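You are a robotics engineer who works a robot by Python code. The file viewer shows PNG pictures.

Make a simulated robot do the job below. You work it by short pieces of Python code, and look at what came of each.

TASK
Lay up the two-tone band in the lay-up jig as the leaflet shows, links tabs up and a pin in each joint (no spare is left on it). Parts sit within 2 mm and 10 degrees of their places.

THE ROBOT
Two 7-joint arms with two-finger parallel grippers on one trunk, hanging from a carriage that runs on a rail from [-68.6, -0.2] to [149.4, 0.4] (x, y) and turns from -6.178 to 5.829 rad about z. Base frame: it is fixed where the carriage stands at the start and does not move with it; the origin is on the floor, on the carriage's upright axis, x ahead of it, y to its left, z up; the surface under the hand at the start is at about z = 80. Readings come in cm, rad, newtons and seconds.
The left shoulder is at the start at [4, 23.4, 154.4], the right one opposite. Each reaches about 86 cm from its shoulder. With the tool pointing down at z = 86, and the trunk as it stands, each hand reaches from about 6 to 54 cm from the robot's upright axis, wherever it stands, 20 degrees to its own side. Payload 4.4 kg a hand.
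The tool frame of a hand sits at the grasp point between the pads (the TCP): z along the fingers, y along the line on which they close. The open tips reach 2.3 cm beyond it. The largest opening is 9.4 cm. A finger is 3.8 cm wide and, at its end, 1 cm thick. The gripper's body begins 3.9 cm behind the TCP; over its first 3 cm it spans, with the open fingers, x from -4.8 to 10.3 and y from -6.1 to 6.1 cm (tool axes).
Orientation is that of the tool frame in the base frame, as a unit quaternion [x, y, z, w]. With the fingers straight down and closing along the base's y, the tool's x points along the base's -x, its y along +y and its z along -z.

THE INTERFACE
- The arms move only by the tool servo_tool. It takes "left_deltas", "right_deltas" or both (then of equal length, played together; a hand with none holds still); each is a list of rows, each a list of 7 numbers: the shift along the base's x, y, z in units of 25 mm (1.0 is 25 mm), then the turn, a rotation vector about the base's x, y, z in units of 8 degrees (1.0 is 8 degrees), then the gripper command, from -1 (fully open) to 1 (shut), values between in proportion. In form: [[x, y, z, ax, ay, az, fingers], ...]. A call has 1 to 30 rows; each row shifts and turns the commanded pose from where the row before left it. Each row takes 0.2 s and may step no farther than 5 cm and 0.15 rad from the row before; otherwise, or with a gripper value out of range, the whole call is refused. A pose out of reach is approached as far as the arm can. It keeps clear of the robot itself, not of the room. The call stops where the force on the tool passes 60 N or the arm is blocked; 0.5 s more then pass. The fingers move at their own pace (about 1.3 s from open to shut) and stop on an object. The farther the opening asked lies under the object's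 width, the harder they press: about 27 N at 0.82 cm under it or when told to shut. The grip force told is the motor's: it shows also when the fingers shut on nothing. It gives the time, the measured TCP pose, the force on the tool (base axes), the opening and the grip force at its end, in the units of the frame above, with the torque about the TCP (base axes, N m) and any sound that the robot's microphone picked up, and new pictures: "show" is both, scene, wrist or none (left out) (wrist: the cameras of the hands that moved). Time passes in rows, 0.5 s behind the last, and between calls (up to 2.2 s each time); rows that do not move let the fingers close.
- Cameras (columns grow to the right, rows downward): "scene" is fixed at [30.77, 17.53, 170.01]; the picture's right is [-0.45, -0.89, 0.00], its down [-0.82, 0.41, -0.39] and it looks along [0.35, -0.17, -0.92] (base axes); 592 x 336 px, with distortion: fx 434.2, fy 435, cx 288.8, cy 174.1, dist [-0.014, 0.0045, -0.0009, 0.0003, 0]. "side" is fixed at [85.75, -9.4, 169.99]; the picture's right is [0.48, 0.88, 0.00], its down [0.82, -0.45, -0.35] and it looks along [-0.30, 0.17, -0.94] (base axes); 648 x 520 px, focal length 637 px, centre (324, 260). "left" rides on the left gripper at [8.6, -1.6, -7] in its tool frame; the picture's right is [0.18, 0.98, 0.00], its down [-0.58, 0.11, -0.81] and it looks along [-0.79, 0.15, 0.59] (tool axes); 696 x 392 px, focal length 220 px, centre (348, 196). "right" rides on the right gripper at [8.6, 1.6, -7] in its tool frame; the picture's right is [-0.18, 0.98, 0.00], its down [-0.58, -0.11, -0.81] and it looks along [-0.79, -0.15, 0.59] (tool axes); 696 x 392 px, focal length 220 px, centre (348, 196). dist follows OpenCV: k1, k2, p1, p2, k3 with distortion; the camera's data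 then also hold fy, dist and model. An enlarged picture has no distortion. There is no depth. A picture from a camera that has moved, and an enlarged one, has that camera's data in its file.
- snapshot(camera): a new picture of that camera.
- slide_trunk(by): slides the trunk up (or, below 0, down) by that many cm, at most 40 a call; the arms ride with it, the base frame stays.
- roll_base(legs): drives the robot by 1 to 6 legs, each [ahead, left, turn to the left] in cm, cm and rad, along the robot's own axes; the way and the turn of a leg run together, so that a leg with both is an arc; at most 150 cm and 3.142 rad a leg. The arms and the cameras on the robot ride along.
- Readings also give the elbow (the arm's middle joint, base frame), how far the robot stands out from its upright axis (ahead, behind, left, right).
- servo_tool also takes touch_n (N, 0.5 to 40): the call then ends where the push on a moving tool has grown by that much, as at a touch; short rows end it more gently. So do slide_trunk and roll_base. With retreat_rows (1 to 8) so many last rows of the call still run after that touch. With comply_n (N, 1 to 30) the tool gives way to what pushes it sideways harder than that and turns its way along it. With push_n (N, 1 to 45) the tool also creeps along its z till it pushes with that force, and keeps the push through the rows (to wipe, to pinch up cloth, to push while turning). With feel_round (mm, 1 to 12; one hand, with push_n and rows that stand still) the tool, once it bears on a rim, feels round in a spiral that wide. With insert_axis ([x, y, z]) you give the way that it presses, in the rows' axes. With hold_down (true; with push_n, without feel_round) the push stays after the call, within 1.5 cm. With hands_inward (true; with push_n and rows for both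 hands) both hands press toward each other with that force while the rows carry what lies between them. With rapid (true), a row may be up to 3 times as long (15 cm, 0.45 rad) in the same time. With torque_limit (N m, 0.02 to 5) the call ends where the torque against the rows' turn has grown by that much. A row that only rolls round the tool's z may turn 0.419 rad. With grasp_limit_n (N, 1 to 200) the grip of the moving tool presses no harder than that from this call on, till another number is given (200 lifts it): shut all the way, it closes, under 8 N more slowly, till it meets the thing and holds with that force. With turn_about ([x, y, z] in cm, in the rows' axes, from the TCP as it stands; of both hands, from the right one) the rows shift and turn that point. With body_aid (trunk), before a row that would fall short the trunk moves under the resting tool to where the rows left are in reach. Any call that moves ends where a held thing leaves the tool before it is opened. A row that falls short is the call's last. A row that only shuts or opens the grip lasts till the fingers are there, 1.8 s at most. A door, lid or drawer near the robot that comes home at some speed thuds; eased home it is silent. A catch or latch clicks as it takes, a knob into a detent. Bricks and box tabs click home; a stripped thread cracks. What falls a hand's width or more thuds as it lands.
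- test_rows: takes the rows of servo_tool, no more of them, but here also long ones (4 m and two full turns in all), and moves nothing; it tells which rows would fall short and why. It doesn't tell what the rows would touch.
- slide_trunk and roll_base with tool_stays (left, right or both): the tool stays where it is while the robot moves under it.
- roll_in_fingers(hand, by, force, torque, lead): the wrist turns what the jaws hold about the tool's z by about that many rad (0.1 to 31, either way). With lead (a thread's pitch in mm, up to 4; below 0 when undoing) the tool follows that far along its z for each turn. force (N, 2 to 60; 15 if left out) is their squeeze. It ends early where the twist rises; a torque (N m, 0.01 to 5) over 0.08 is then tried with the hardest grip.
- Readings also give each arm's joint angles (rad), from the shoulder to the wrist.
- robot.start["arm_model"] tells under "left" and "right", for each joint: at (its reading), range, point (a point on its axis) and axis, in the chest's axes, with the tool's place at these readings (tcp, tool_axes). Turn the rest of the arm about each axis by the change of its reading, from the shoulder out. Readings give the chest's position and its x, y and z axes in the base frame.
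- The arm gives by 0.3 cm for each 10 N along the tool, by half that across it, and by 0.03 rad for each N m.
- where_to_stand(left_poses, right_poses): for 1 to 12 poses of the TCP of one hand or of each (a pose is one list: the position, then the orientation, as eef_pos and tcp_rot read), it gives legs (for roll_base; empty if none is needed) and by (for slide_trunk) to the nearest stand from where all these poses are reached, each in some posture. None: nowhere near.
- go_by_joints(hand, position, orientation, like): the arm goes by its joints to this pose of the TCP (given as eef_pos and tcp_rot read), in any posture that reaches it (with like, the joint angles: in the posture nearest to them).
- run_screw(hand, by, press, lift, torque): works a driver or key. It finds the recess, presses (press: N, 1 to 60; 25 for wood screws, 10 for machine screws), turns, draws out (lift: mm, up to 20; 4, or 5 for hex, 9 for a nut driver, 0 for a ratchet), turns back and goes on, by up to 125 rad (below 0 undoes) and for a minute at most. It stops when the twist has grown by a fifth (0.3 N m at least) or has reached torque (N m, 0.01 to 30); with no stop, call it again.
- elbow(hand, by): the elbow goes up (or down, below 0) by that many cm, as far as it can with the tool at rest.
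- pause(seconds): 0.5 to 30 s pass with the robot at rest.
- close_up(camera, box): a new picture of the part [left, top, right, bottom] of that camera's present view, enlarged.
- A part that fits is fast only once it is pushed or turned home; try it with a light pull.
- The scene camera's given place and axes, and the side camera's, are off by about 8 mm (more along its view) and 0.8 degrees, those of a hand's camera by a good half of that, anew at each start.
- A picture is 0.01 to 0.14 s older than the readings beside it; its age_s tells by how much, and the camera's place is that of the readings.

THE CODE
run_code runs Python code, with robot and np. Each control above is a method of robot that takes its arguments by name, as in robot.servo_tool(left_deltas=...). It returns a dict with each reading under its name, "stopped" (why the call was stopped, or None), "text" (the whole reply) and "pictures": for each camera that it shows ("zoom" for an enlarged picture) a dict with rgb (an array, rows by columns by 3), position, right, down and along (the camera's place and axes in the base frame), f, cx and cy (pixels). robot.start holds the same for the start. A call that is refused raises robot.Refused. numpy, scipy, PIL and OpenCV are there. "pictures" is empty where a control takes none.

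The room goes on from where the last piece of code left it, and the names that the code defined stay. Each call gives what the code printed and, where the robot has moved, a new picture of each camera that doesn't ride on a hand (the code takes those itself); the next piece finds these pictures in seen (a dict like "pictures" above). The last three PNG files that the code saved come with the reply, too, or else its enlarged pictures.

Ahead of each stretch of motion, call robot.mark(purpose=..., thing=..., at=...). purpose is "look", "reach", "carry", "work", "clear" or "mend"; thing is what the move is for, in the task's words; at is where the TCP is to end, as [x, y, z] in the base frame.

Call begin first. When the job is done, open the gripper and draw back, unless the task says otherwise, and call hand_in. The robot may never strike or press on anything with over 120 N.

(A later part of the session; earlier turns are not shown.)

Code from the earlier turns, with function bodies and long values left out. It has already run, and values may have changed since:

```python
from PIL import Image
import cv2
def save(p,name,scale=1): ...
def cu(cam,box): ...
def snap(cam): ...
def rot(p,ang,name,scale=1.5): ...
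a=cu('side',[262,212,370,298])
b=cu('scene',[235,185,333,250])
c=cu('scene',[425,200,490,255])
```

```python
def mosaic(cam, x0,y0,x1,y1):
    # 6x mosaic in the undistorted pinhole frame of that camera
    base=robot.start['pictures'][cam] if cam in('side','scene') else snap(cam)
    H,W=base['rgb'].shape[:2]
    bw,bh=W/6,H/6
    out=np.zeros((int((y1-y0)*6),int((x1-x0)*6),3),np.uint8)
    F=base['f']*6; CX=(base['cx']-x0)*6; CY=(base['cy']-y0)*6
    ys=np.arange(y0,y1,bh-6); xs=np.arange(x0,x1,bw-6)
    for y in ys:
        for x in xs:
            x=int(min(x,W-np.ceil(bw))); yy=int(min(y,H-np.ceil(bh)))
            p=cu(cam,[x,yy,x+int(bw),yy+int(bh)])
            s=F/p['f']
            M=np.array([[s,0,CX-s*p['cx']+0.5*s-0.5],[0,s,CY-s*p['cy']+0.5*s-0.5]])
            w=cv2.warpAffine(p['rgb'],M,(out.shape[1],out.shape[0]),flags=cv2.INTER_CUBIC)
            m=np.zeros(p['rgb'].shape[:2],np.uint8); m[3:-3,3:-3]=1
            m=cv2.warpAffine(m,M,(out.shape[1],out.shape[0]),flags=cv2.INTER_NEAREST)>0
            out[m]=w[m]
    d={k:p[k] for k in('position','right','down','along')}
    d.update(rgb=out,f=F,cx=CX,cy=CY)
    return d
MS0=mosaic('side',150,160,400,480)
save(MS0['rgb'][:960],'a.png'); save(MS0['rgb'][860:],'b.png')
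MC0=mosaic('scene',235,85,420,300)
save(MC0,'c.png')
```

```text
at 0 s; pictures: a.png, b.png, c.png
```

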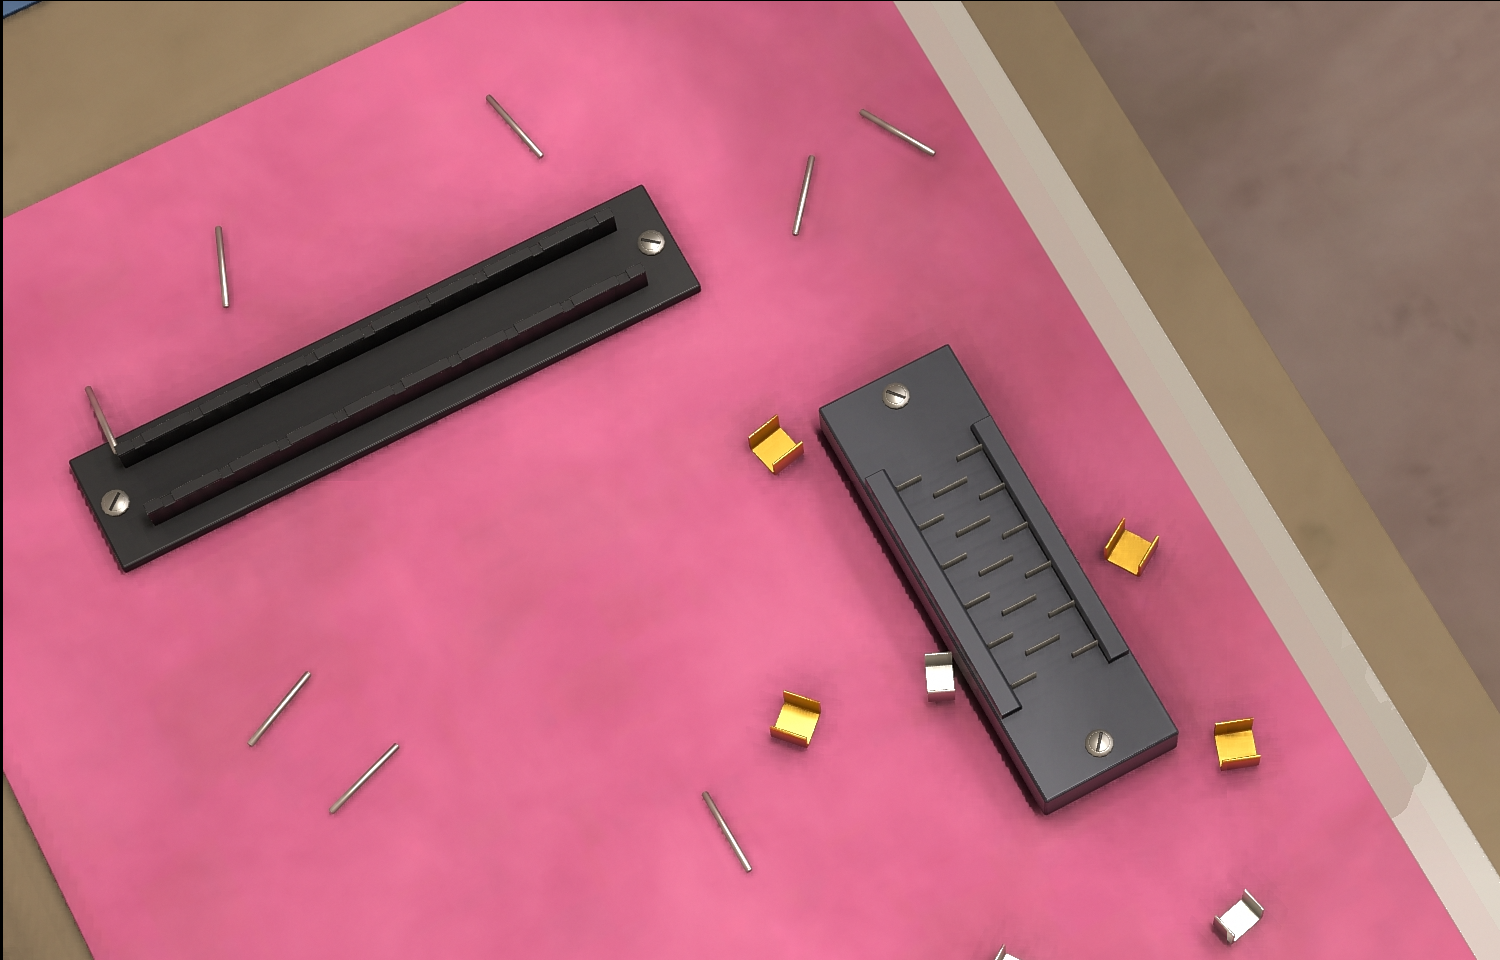

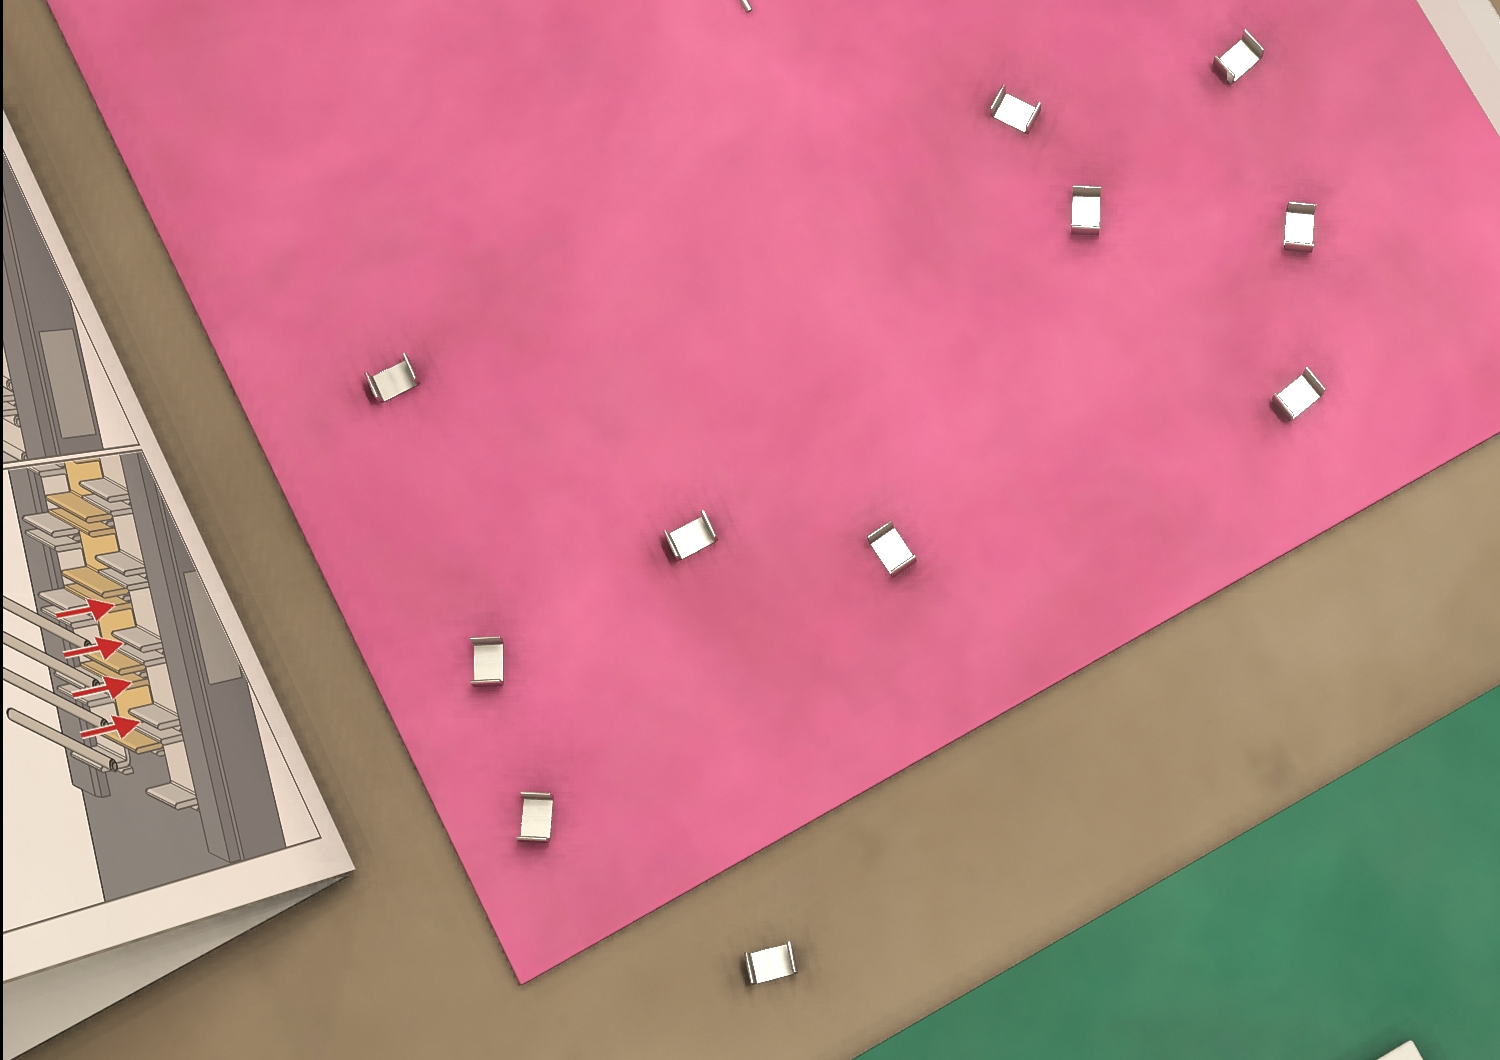

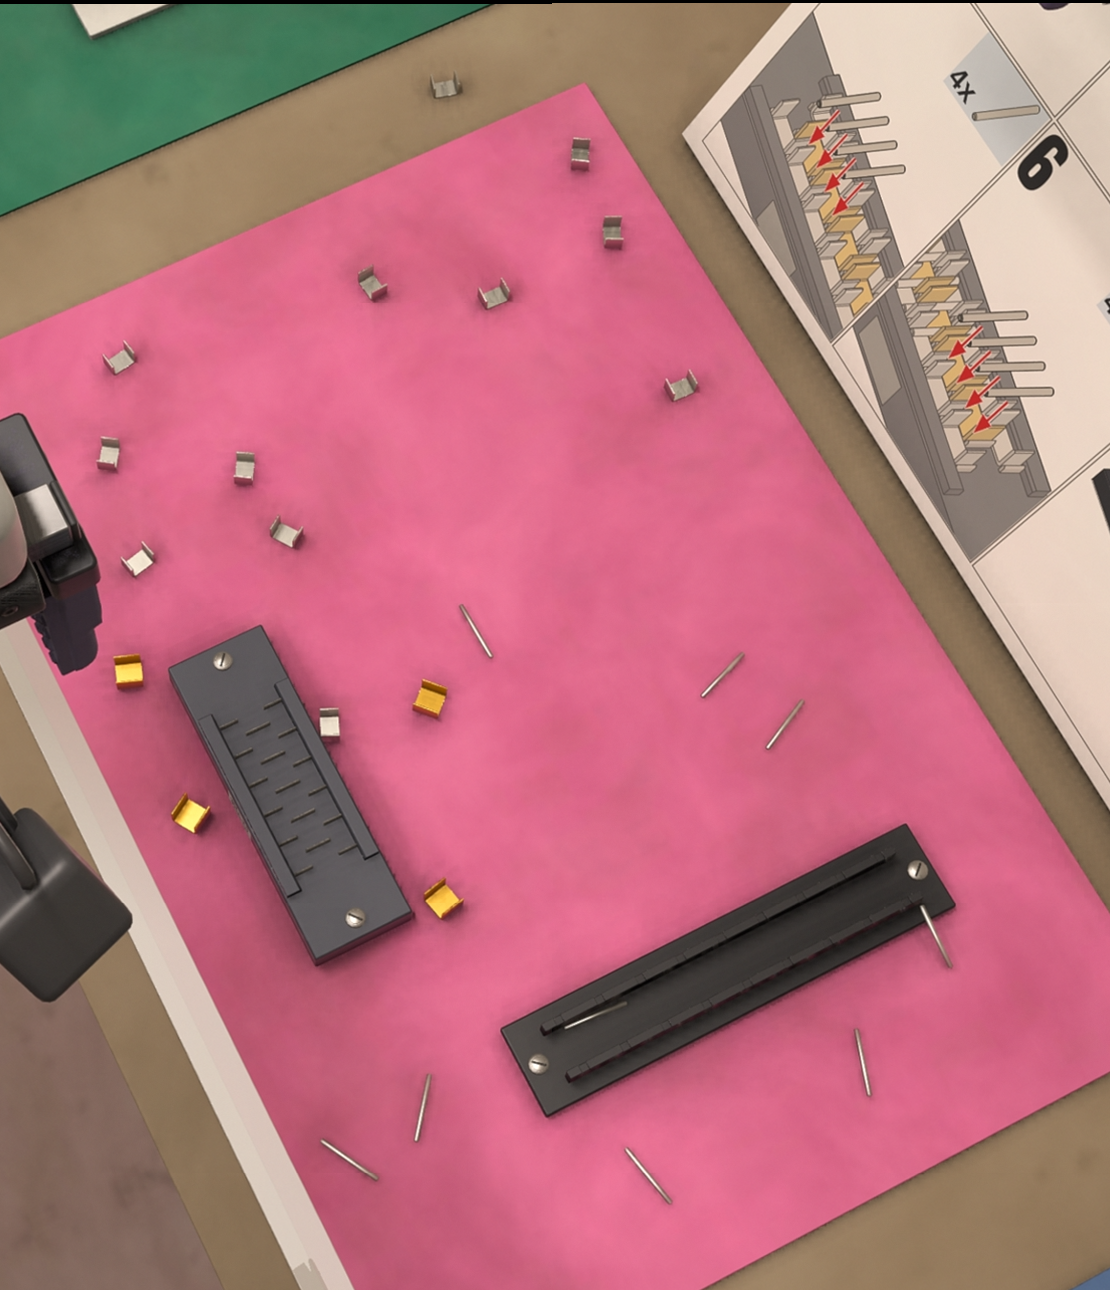

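```python
HS=mosaic('side',335,10,490,140); save(HS,'a.png',1.3)
a=cu('left',[170,90,290,225]); save(a,'b.png',2)
b=cu('left',[390,120,520,250]); save(b,'c.png',2)
```

```text
at 0 s; pictures: a.png, b.png, c.png
```

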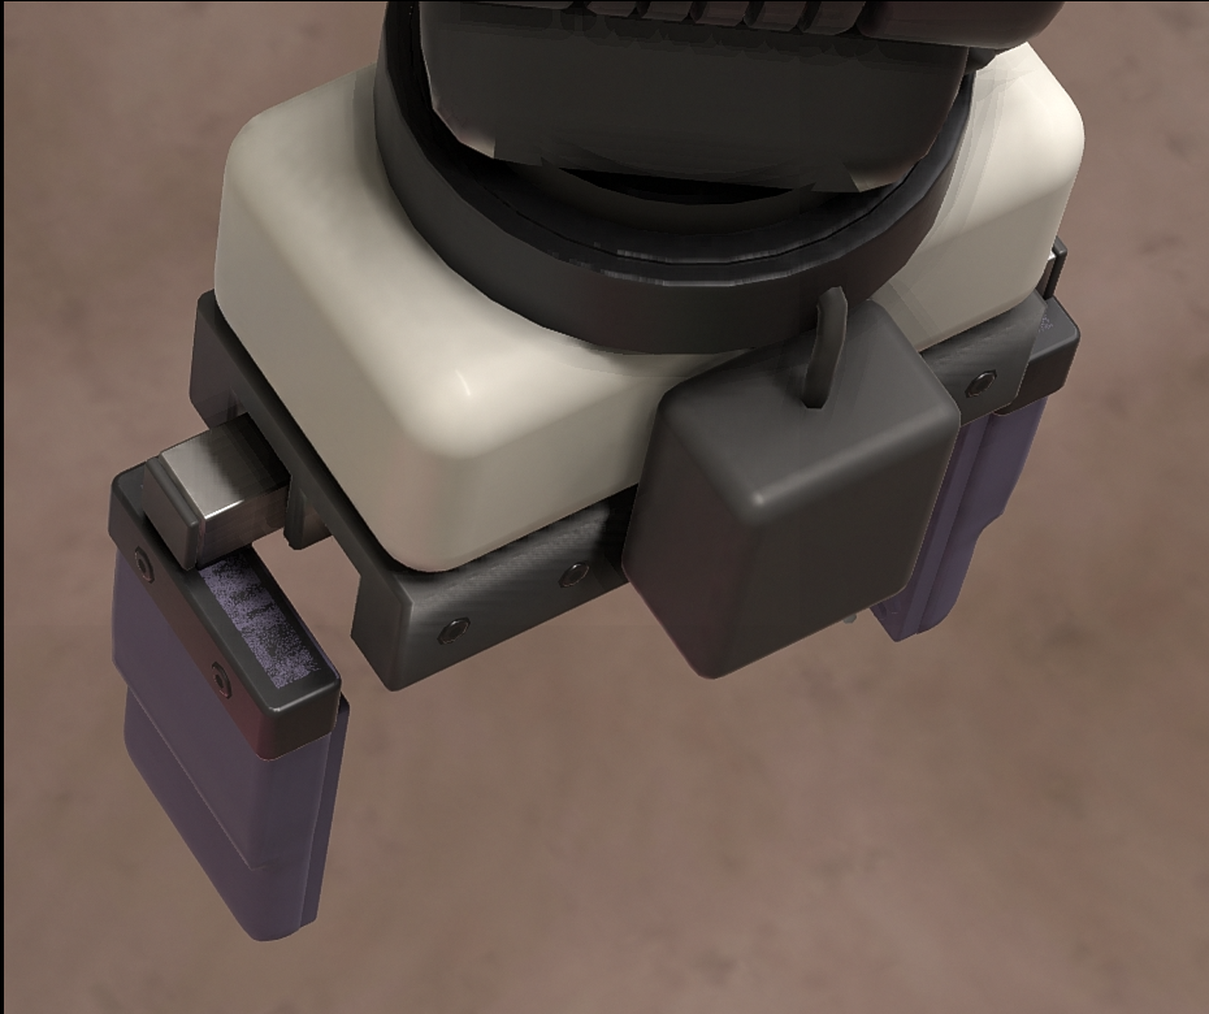

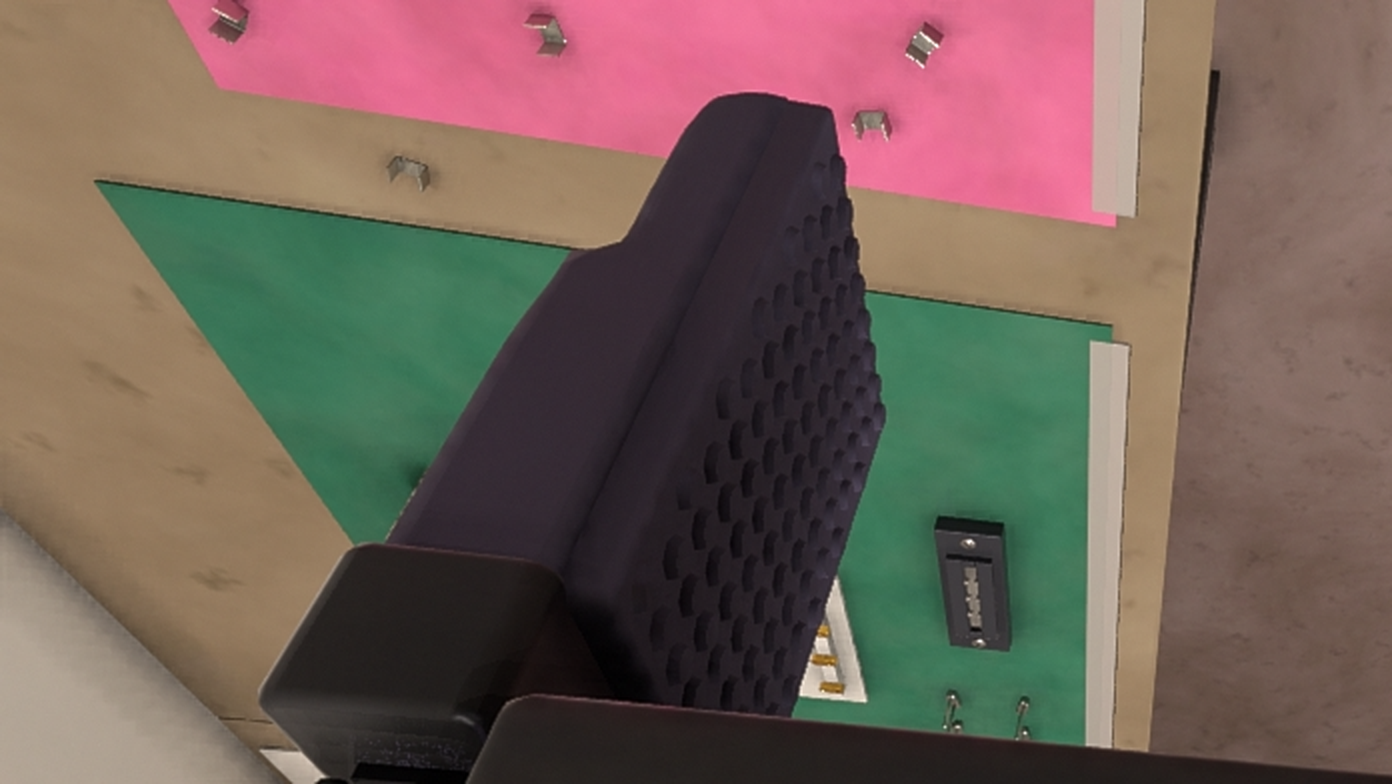

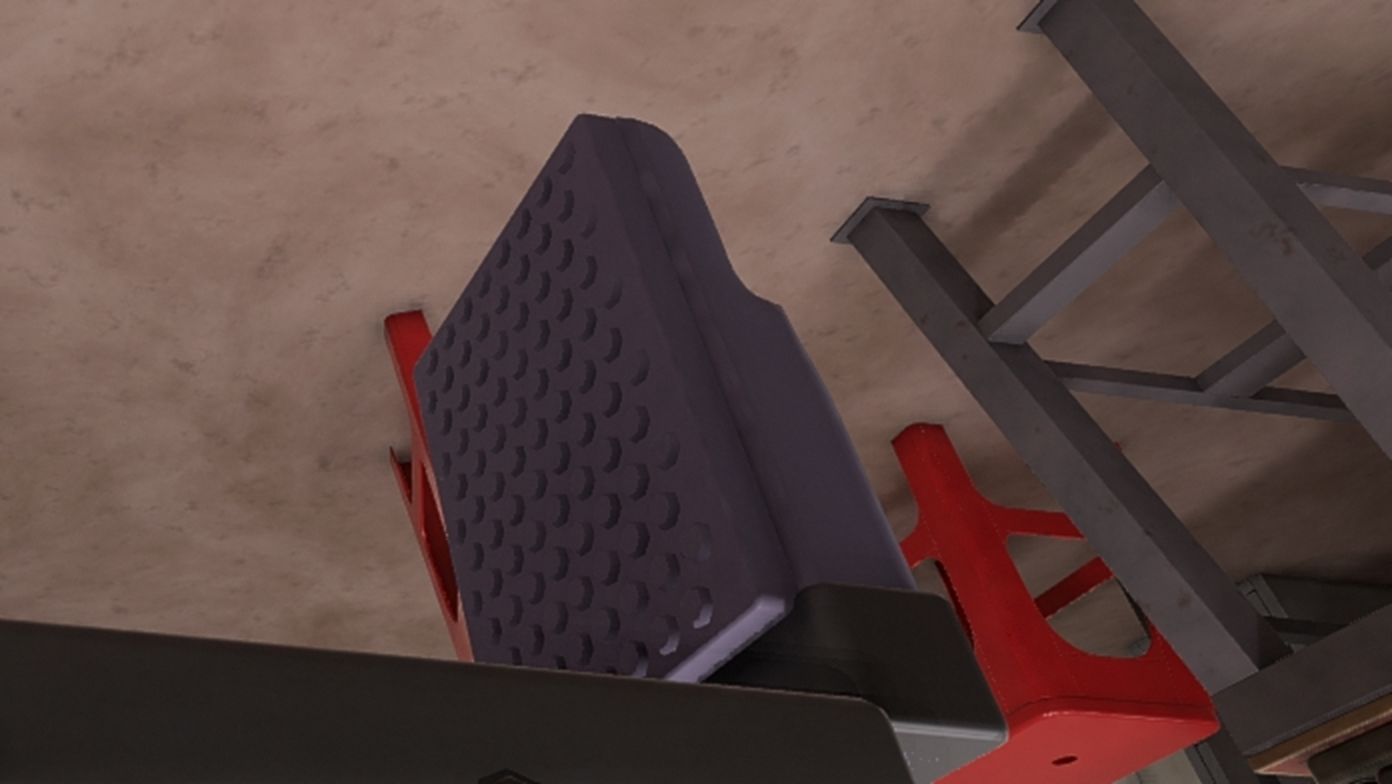

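```python
from scipy.spatial.transform import Rotation as Rot
from scipy.optimize import least_squares
np.set_printoptions(precision=3,suppress=True,linewidth=160)
def camR(p):
    M=np.array([p['right'],p['down'],p['along']],float)
    u,s,vt=np.linalg.svd(M); return u@vt
def proj(p,X):
    X=np.atleast_2d(X); c=(X-p['position'])@camR(p).T
    return np.c_[p['f']*c[:,0]/c[:,2]+p['cx'], p['f']*c[:,1]/c[:,2]+p['cy']]
def ray(p,uv):
    d=np.array([(uv[0]-p['cx'])/p['f'],(uv[1]-p['cy'])/p['f'],1.0])@camR(p); return d/np.linalg.norm(d)
def onz(p,uv,z):
    d=ray(p,uv); return p['position']+d*(z-p['position'][2])/d[2]
def tri(obs):
    A=np.zeros((3,3)); b=np.zeros(3)
    for p,uv in obs:
        d=ray(p,uv); M=np.eye(3)-np.outer(d,d); A+=M; b+=M@p['position']
    X=np.linalg.solve(A,b)
    return X,[np.linalg.norm(np.cross(X-p['position'],ray(p,uv))) for p,uv in obs]
F={'js1':((896,395),(355,917)),'js2':((1099,743),(222,661)),'rs1':((651,242),(538,1063)),'rs2':((115,502),(917,870)),
 'mat':((521,984+860),(585,83)),'j1':((948,345),(316,961)),'j2':((820,409),(412,912)),'j3':((1046,799),(262,626)),'j4':((1177,732),(169,668)),
 'p1a':((706,793),(491,657)),'p1b':((749,870),(462,605)),'p2a':((862,112),(377,1179)),'p2b':((934,153),(322,1141))}
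for k,(a,b) in F.items():
    X,e=tri([(MS0,a),(MC0,b)]); print(k,X,np.array(e))
```

```text
js1 [50.58   5.94  81.505] [0.369 0.369]
js2 [61.122  5.971 81.6  ] [0.375 0.375]
rs1 [43.408  2.531 80.624] [0.364 0.364]
rs2 [ 43.436 -12.61   80.687] [0.294 0.294]
mat [ 77.204 -17.741  80.724] [0.213 0.213]
j1 [49.864  7.806 81.188] [0.375 0.375]
j2 [49.911  4.085 81.299] [0.339 0.339]
j3 [61.726  4.121 81.554] [0.329 0.329]
j4 [61.761  7.79  81.524] [0.374 0.374]
p1a [57.295 -2.986 80.441] [0.306 0.306]
p1b [59.56  -2.966 80.502] [0.295 0.295]
p2a [42.451  9.186 80.133] [0.389 0.389]
p2b [44.421 10.284 80.146] [0.39 0.39]
at 0 s; pictures: none, as the robot has not moved
```

```python
ML0=mosaic('left',100,0,320,135); save(ML0,'a.png')
MR0=mosaic('right',385,0,620,130); save(MR0,'b.png')
for k,(a,b) in {'leafTL':((20,508),(0,0))}.items(): pass
S0=robot.start['pictures']['side']; C0=robot.start['pictures']['scene']
print('leaf bottom corner', tri([(MS0,(353,871+860)),(MC0,(683,134))]))
```

```text
leaf bottom corner (array([ 73.26 , -19.971,  80.979]), [np.float64(0.20809119331641257), np.float64(0.20809119331640755)])
at 0 s; pictures: a.png, b.png
```

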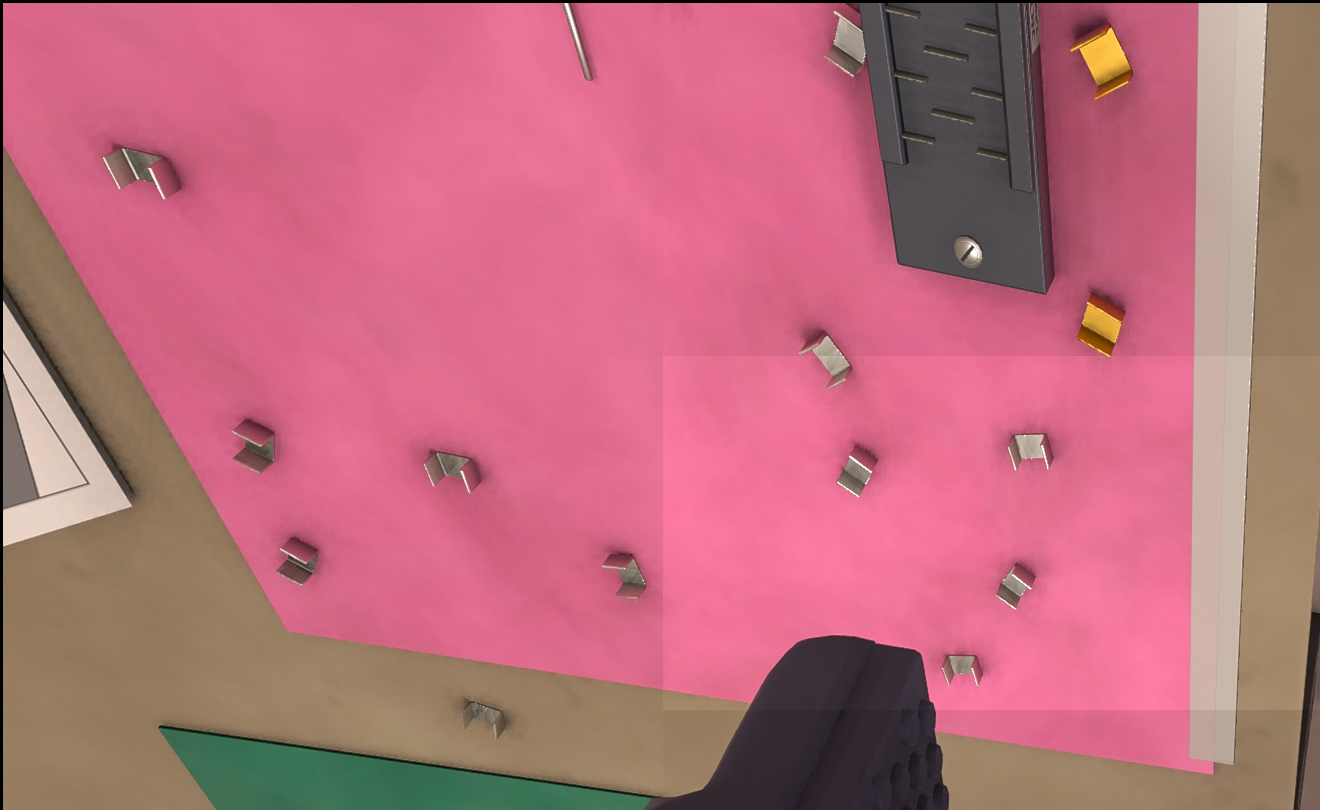

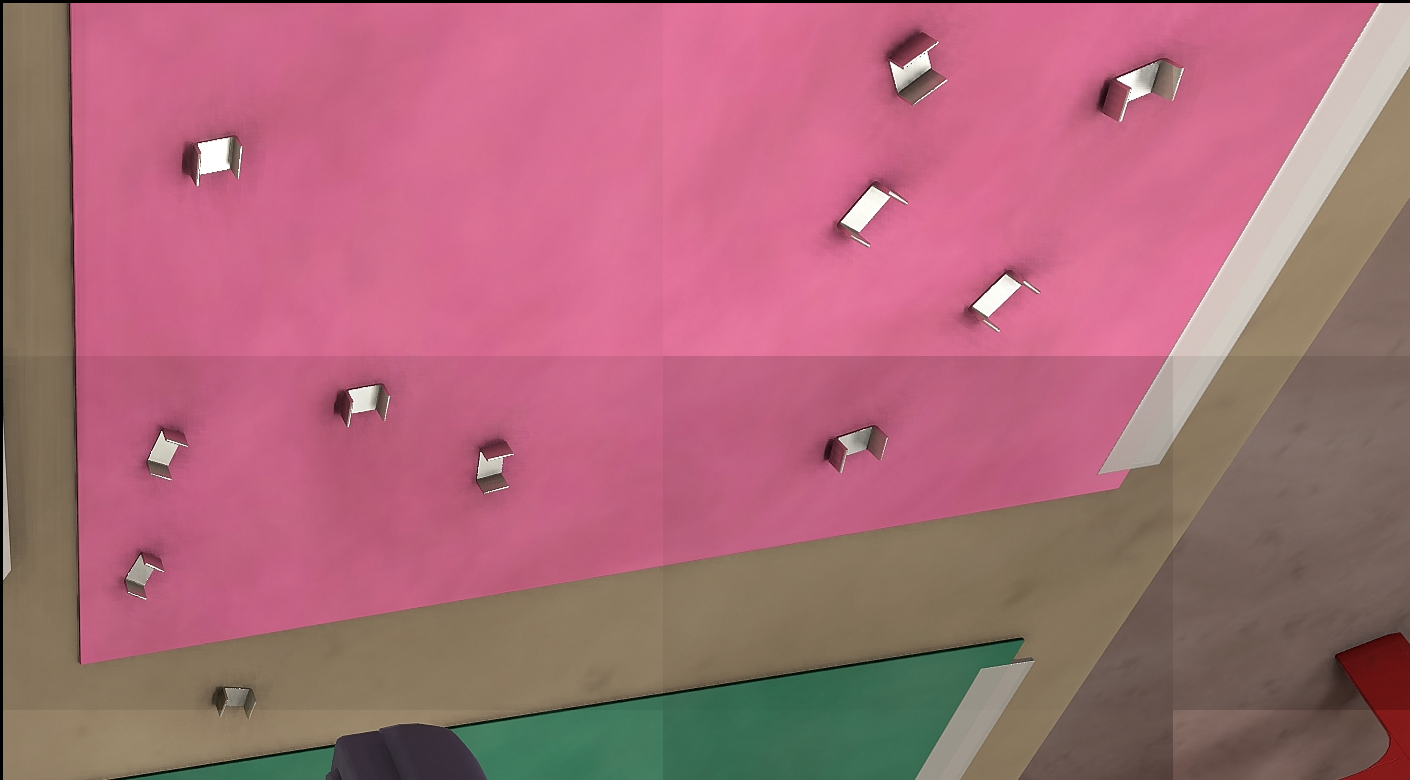

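```python
from scipy.optimize import minimize
import time
def Rz(a): c,s=np.cos(a),np.sin(a); return np.array([[c,-s,0],[s,c,0],[0,0,1.]])
def rays_grid(p,box,ss):
    x0,y0,x1,y1=box
    xs=x0+(np.arange((x1-x0)*ss)+0.5)/ss; ys=y0+(np.arange((y1-y0)*ss)+0.5)/ss   # pixel i covers [i,i+1]
    U,V=np.meshgrid(xs,ys)
    d=np.stack([(U-p['cx'])/p['f'],(V-p['cy'])/p['f'],np.ones_like(U)],-1).reshape(-1,3)@camR(p)
    return d.astype(np.float32),U.shape
def cast(o,d,boxes):
    # boxes: list of (R,c,lo,hi); label=1+6*i+face
    best=np.full(len(d),1e9,np.float32); lab=np.zeros(len(d),np.int32)
    lastR=None
    for i,(R,c,lo,hi) in enumerate(boxes):
        if R is not lastR:
            dl=(d@R.astype(np.float32)).T.copy(); inv=1/np.where(np.abs(dl)<1e-9,1e-9,dl); lastR=R
        ol=((o-c)@R)
        t1=(np.array(lo)-ol).astype(np.float32)[:,None]*inv; t2=(np.array(hi)-ol).astype(np.float32)[:,None]*inv
        tn=np.minimum(t1,t2); tf=np.maximum(t1,t2).min(0); t=tn.max(0)
        hit=np.nonzero((t<tf)&(t<best)&(t>0))[0]
        ax=tn[:,hit].argmax(0)
        best[hit]=t[hit]; lab[hit]=1+6*i+2*ax+(dl[ax,hit]<0)
    return lab
def link_boxes(c,R,dim):
    L,W,H,t=dim
    return [(R,c,(-L/2+t,-W/2,0),(L/2-t,W/2,t)),(R,c,(-L/2,-W/2,0),(-L/2+t,W/2,H)),(R,c,(L/2-t,-W/2,0),(L/2,W/2,H))]
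class Patch:
    def __init__(s,p,box,ss=2,mask=None):
        H,W=p['rgb'].shape[:2]
        box=[int(max(0,box[0])),int(max(0,box[1])),int(min(W,box[2])),int(min(H,box[3]))]
        s.p=p; s.box=box; s.ss=ss; s.d,s.sh=rays_grid(p,box,ss); s.o=np.array(p['position'],float)
        s.img=np.sqrt(p['rgb'][box[1]:box[3],box[0]:box[2]].astype(np.float32)/255+0.01)
        h,w=s.img.shape[:2]; s.h,s.w=h,w
        X,Y=np.meshgrid(np.linspace(-1,1,w),np.linspace(-1,1,h)); s.X=X.ravel(); s.Y=Y.ravel()
        s.mask=np.ones(h*w,bool) if mask is None else mask.ravel()
    def cost(s,boxes,ret=False):
        lab=cast(s.o,s.d,boxes).reshape(s.h,s.ss,s.w,s.ss).transpose(0,2,1,3).reshape(s.h*s.w,-1)
        us=np.nonzero(np.bincount(lab.ravel()))[0]
        A=np.stack([cv2.GaussianBlur((lab==u).mean(1,dtype=np.float32).reshape(s.h,s.w),(0,0),0.7).ravel() for u in us],1)
        r2=s.X**2+s.Y**2
        A=np.c_[A,A[:,0]*s.X,A[:,0]*s.Y,A[:,0]*r2][s.mask]
        y=s.img.reshape(-1,3)[s.mask]
        co=np.linalg.solve(A.T@A+1e-3*np.eye(A.shape[1]),A.T@y); r=y-A@co
        if ret: return (A@co)
        return float(np.sqrt((r**2).sum(1)+0.03**2).mean())
def bbox(p,c,rad):
    P=np.array([[sx*rad[0],sy*rad[1],z] for sx in(-1,1) for sy in(-1,1) for z in(-rad[2]*0.3,rad[2])])+c
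    uv=proj(p,P); return [*uv.min(0),*uv.max(0)]
def draw_boxes(img,p,boxes,off=(0,0),sc=1,col=(0,255,0)):
    for R,c,lo,hi in boxes:
        P=np.array([[x,y,z] for x in(lo[0],hi[0]) for y in(lo[1],hi[1]) for z in(lo[2],hi[2])])@R.T+c
        uv=((proj(p,P)-off)*sc-0.5)*16
        for a in range(8):
            for b in(1,2,4):
                if not a&b: cv2.line(img,tuple(int(v) for v in uv[a]),tuple(int(v) for v in uv[a|b]),col,1,cv2.LINE_AA,4)
    return img
def crop(p,box,sc):
    box=[int(b) for b in box]
    return np.ascontiguousarray(np.array(Image.fromarray(p['rgb']).crop(box).resize((int((box[2]-box[0])*sc),int((box[3]-box[1])*sc)),Image.BICUBIC))),np.array(box[:2])
def nm(f,x0,step,it=300,tol=1e-3):
    x0=np.array(x0,float); step=np.array(step,float)
    sim=np.vstack([np.zeros(len(x0)),np.eye(len(x0))])
    r=minimize(lambda u:f(x0+u*step),np.zeros(len(x0)),method='Nelder-Mead',options=dict(initial_simplex=sim,maxfev=it,xatol=0.02,fatol=1e-7))
    return x0+r.x*step,r.fun
# links: side px, scene px, left px, right px
LK={'g1':((776,448),(443,898),None,None),'g2':((1132,549),(191,813),(1102,60),None),'g3':((796,721),(430,698),None,None),'g4':((1237,745),(129,671),(1101,324),None),
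's0':((939,677),(330,724),None,None),
's1':((1238,918),(139,559),(1030,449),(1143,88)),'s2':((1016,970),(287,533),(826,359),(917,70)),'s3':((1086,1071),(245,468),(856,470),(870,213)),
's4':((1299,1088),(108,454),(1016,585),(1002,298)),'s5':((1298,1256),(119,358),(962,667),(856,447)),'s6':((891,1410),(372,284),(624,574),(494,466)),
's7':((690,1398),(494,294),(452,470),(364,403)),'s8':((392,1240),(681,386),(142,171),(217,159)),'s9':((487,1522),(612,232),(254,446),(167,454)),
's10':((536,1679),(580,154),(298,561),(143,575)),'s11':((770,1823),(445,86),(483,718),(235,700))}
t0=time.time()
res={}; tiles=[]
for k in ['g1','g2','g3','g4','s1','s2','s3','s7']:
    p=MS0; uv=LK[k][0]; c0=onz(p,uv,80.55); c0[2]=80.3
    dim=[0.95,0.9 if k[0]=='g' else 0.65,0.65,0.08]
    P=Patch(p,[uv[0]-40,uv[1]-40,uv[0]+40,uv[1]+40],2)
    cs=[(P.cost(link_boxes(c0,Rz(a),dim)),a) for a in np.radians(np.arange(0,180,10))]
    a0=min(cs)[1]
    f=lambda v:P.cost(link_boxes(np.array([v[0],v[1],80.3]),Rz(v[2]),v[3:]))
    v,c=nm(f,[c0[0],c0[1],a0]+dim,[.05,.05,.1,.05,.05,.1,.02],500)
    print(k,v,np.degrees(v[2]),c)
    im,off=crop(p,P.box,4); tiles.append(draw_boxes(im,p,link_boxes(np.array([v[0],v[1],80.3]),Rz(v[2]),v[3:]),off,4))
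save(np.vstack([np.hstack(tiles[:4]),np.hstack(tiles[4:])]),'a.png'); print(time.time()-t0)
```

```text
g1 [49.892  2.438  0.217  0.991  0.956  0.801  0.033] 12.459865055683844 0.061479439700134
g2 [56.606  8.983  0.56   0.987  0.939  0.659  0.06 ] 32.092793170787466 0.05962459726683992
g3 [56.661 -0.523  2.319  1.051  0.919  0.81   0.077] 132.86942264483346 0.06475857863615367
g4 [62.393  8.729  2.817  0.987  0.944  0.779  0.059] 161.40059031834141 0.06010569757234586
s1 [66.212  6.578  1.801  1.029  0.662  0.586  0.071] 103.16748049855346 0.05772003950085232
s2 [64.78   1.26   0.593  1.008  0.673  0.758  0.051] 33.97076605335646 0.05068341222939465
s3 [67.809  1.51   2.592  1.164  0.668  0.907  0.113] 148.5087502094186 0.04947252659522149
s7 [ 70.102 -10.218   1.548   0.943   0.672   0.71    0.085] 88.71631017799713 0.06893273362859093
18.64212393760681
at 0 s; pictures: a.png
```

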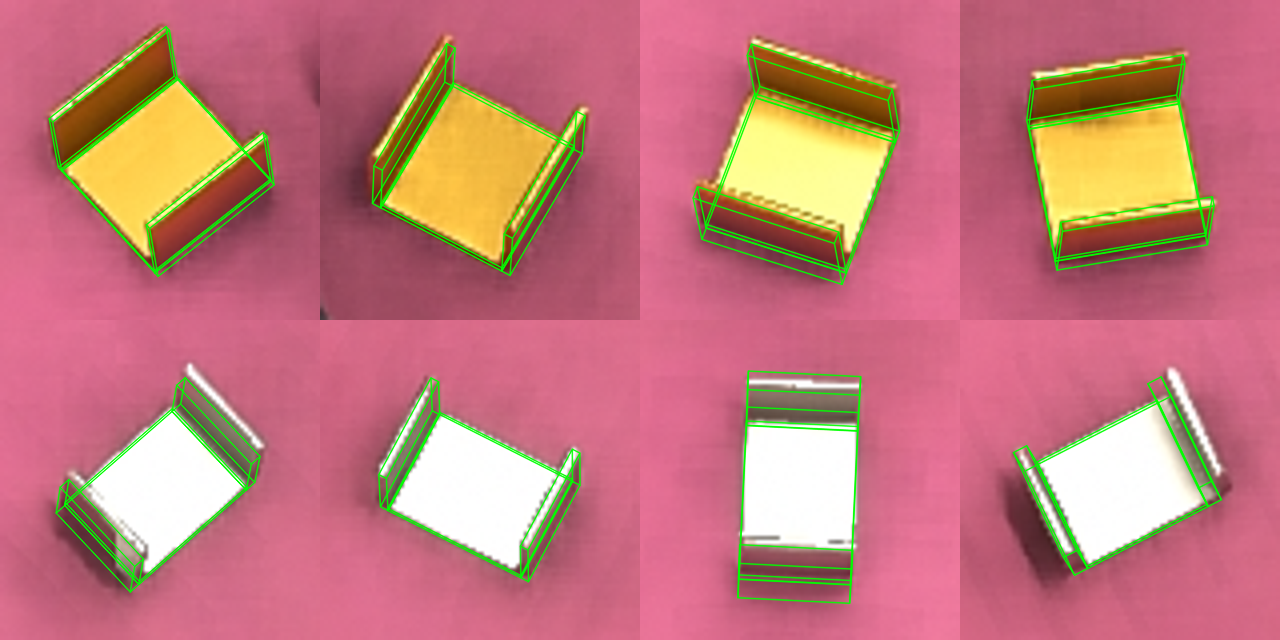

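```python
def fitlink_views(p,uv,dim,z,a0=None,free=False,rad=45):
    c0=onz(p,uv,z+0.35); c0[2]=z
    P=Patch(p,[uv[0]-rad,uv[1]-rad,uv[0]+rad,uv[1]+rad],2)
    if a0 is None:
        a0=min([(P.cost(link_boxes(c0,Rz(a),dim)),a) for a in np.radians(np.arange(0,180,10))])[1]
    f=lambda v:P.cost(link_boxes(np.array([v[0],v[1],z]),Rz(v[2]),dim))
    best=min([(f([c0[0]+dx,c0[1]+dy,a0]),dx,dy) for dx in(-.08,0,.08) for dy in(-.08,0,.08)])
    v,c=nm(f,[c0[0]+best[1],c0[1]+best[2],a0],[.04,.04,.06],120)
    if free:
        f=lambda v:P.cost(link_boxes(np.array([v[0],v[1],z]),Rz(v[2]),v[3:]))
        v,c=nm(f,list(v)+list(dim),[.02,.02,.03,.03,.03,.03,.015],400)
    else: v=np.r_[v,dim]
    im,off=crop(p,P.box,3)
    return v,c,draw_boxes(im,p,link_boxes(np.array([v[0],v[1],z]),Rz(v[2]),v[3:]),off,3)
tiles=[]
for p,i,k in [(ML0,2,'s8'),(ML0,2,'s7'),(ML0,2,'s9'),(ML0,2,'g2'),(MR0,3,'s1'),(MR0,3,'s2'),(MR0,3,'s3'),(MR0,3,'s5')]:
    v,c,im=fitlink_views(p,LK[k][i],[1.0,0.92 if k[0]=='g' else .66,0.8,0.06],80.3,free=True,rad=52)
    print(k,v,np.degrees(v[2]),c); tiles.append(im)
save(np.vstack([np.hstack(tiles[:4]),np.hstack(tiles[4:])]),'a.png')
```

```text
s8 [ 62.836 -14.157   1.522   1.05    0.669   0.803   0.071] 87.19229135265478 0.055667066875100216
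s7 [69.518 -9.751  1.538  1.057  0.668  0.775  0.076] 88.1207531723295 0.04706173856640517
s9 [ 69.74  -15.117   2.683   1.023   0.666   0.809   0.079] 153.71843246064614 0.045987961647751346
g2 [56.052  9.647  0.503  1.216  0.906  0.735  0.225] 28.804902260936082 0.05957857610118199
s1 [66.413  7.472  1.789  1.177  0.623  0.721  0.184] 102.48121839460228 0.07088881552976603
s2 [65.001  2.129  0.593  1.177  0.637  0.701  0.201] 34.00472135506353 0.05953275656812229
s3 [68.007  2.518  2.606  1.035  0.667  0.719  0.098] 149.30674899560861 0.06201750834206663
s5 [74.126  4.709  1.737  1.144  0.564  0.72   0.167] 99.54088363714126 0.05338376379731278
at 0 s; pictures: a.png
```

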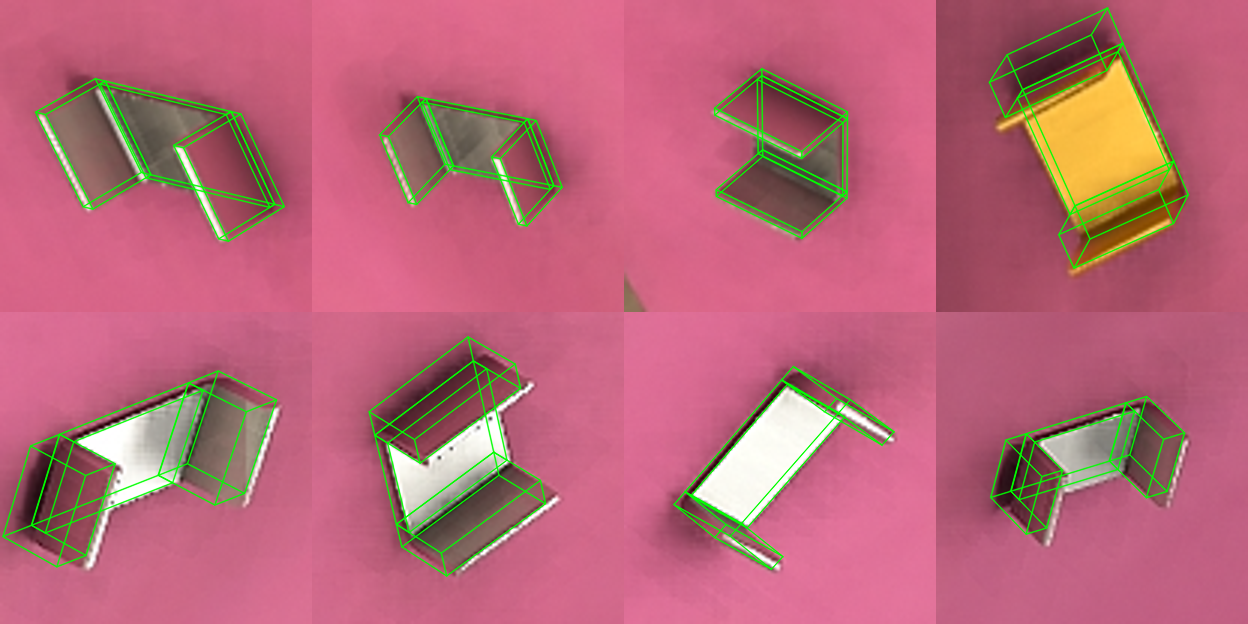

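```python
DIM={'s':[1.03,0.665,0.8,0.075],'g':[1.03,0.935,0.8,0.075]}
CAMS=[MS0,MC0,ML0,MR0]
OBS={}; YAW={}; tiles=[]
for k,uvs in LK.items():
    if k=='s0': continue
    a0=None; ys=[]
    for i,uv in enumerate(uvs):
        if uv is None: continue
        v,c,im=fitlink_views(CAMS[i],uv,DIM[k[0]],80.3,a0=a0,rad=[38,30,48,48][i])
        a0=v[2] if a0 is None else a0
        OBS[(k,i)]=proj(CAMS[i],np.array([v[0],v[1],80.3+0.3]))[0]; ys.append(np.degrees(v[2]))
        tiles.append(cv2.resize(im,(170,170),interpolation=cv2.INTER_AREA))
    YAW[k]=ys; print(k,np.array(ys))
while len(tiles)%9: tiles.append(tiles[0]*0)
save(np.vstack([np.hstack(tiles[i:i+9]) for i in range(0,len(tiles),9)]),'a.png')
```

```text
g1 [12.565 12.193]
g2 [32.194 31.511 30.847]
g3 [132.594 132.479]
g4 [161.356 160.147 160.017]
s1 [102.89  102.582 102.087  99.347]
s2 [34.48  33.485 33.361 37.09 ]
s3 [149.244 149.37  147.541 150.884]
s4 [145.942 145.797 144.755 145.545]
s5 [99.97  99.507 98.914 99.546]
s6 [6.097 5.751 4.956 6.468]
s7 [88.538 87.719 87.269 88.737]
s8 [87.888 87.485 87.14  88.101]
s9 [154.341 154.344 153.656 155.349]
s10 [149.483 148.441 147.733 148.965]
s11 [74.285 73.827 74.304 75.107]
at 0 s; pictures: a.png
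```

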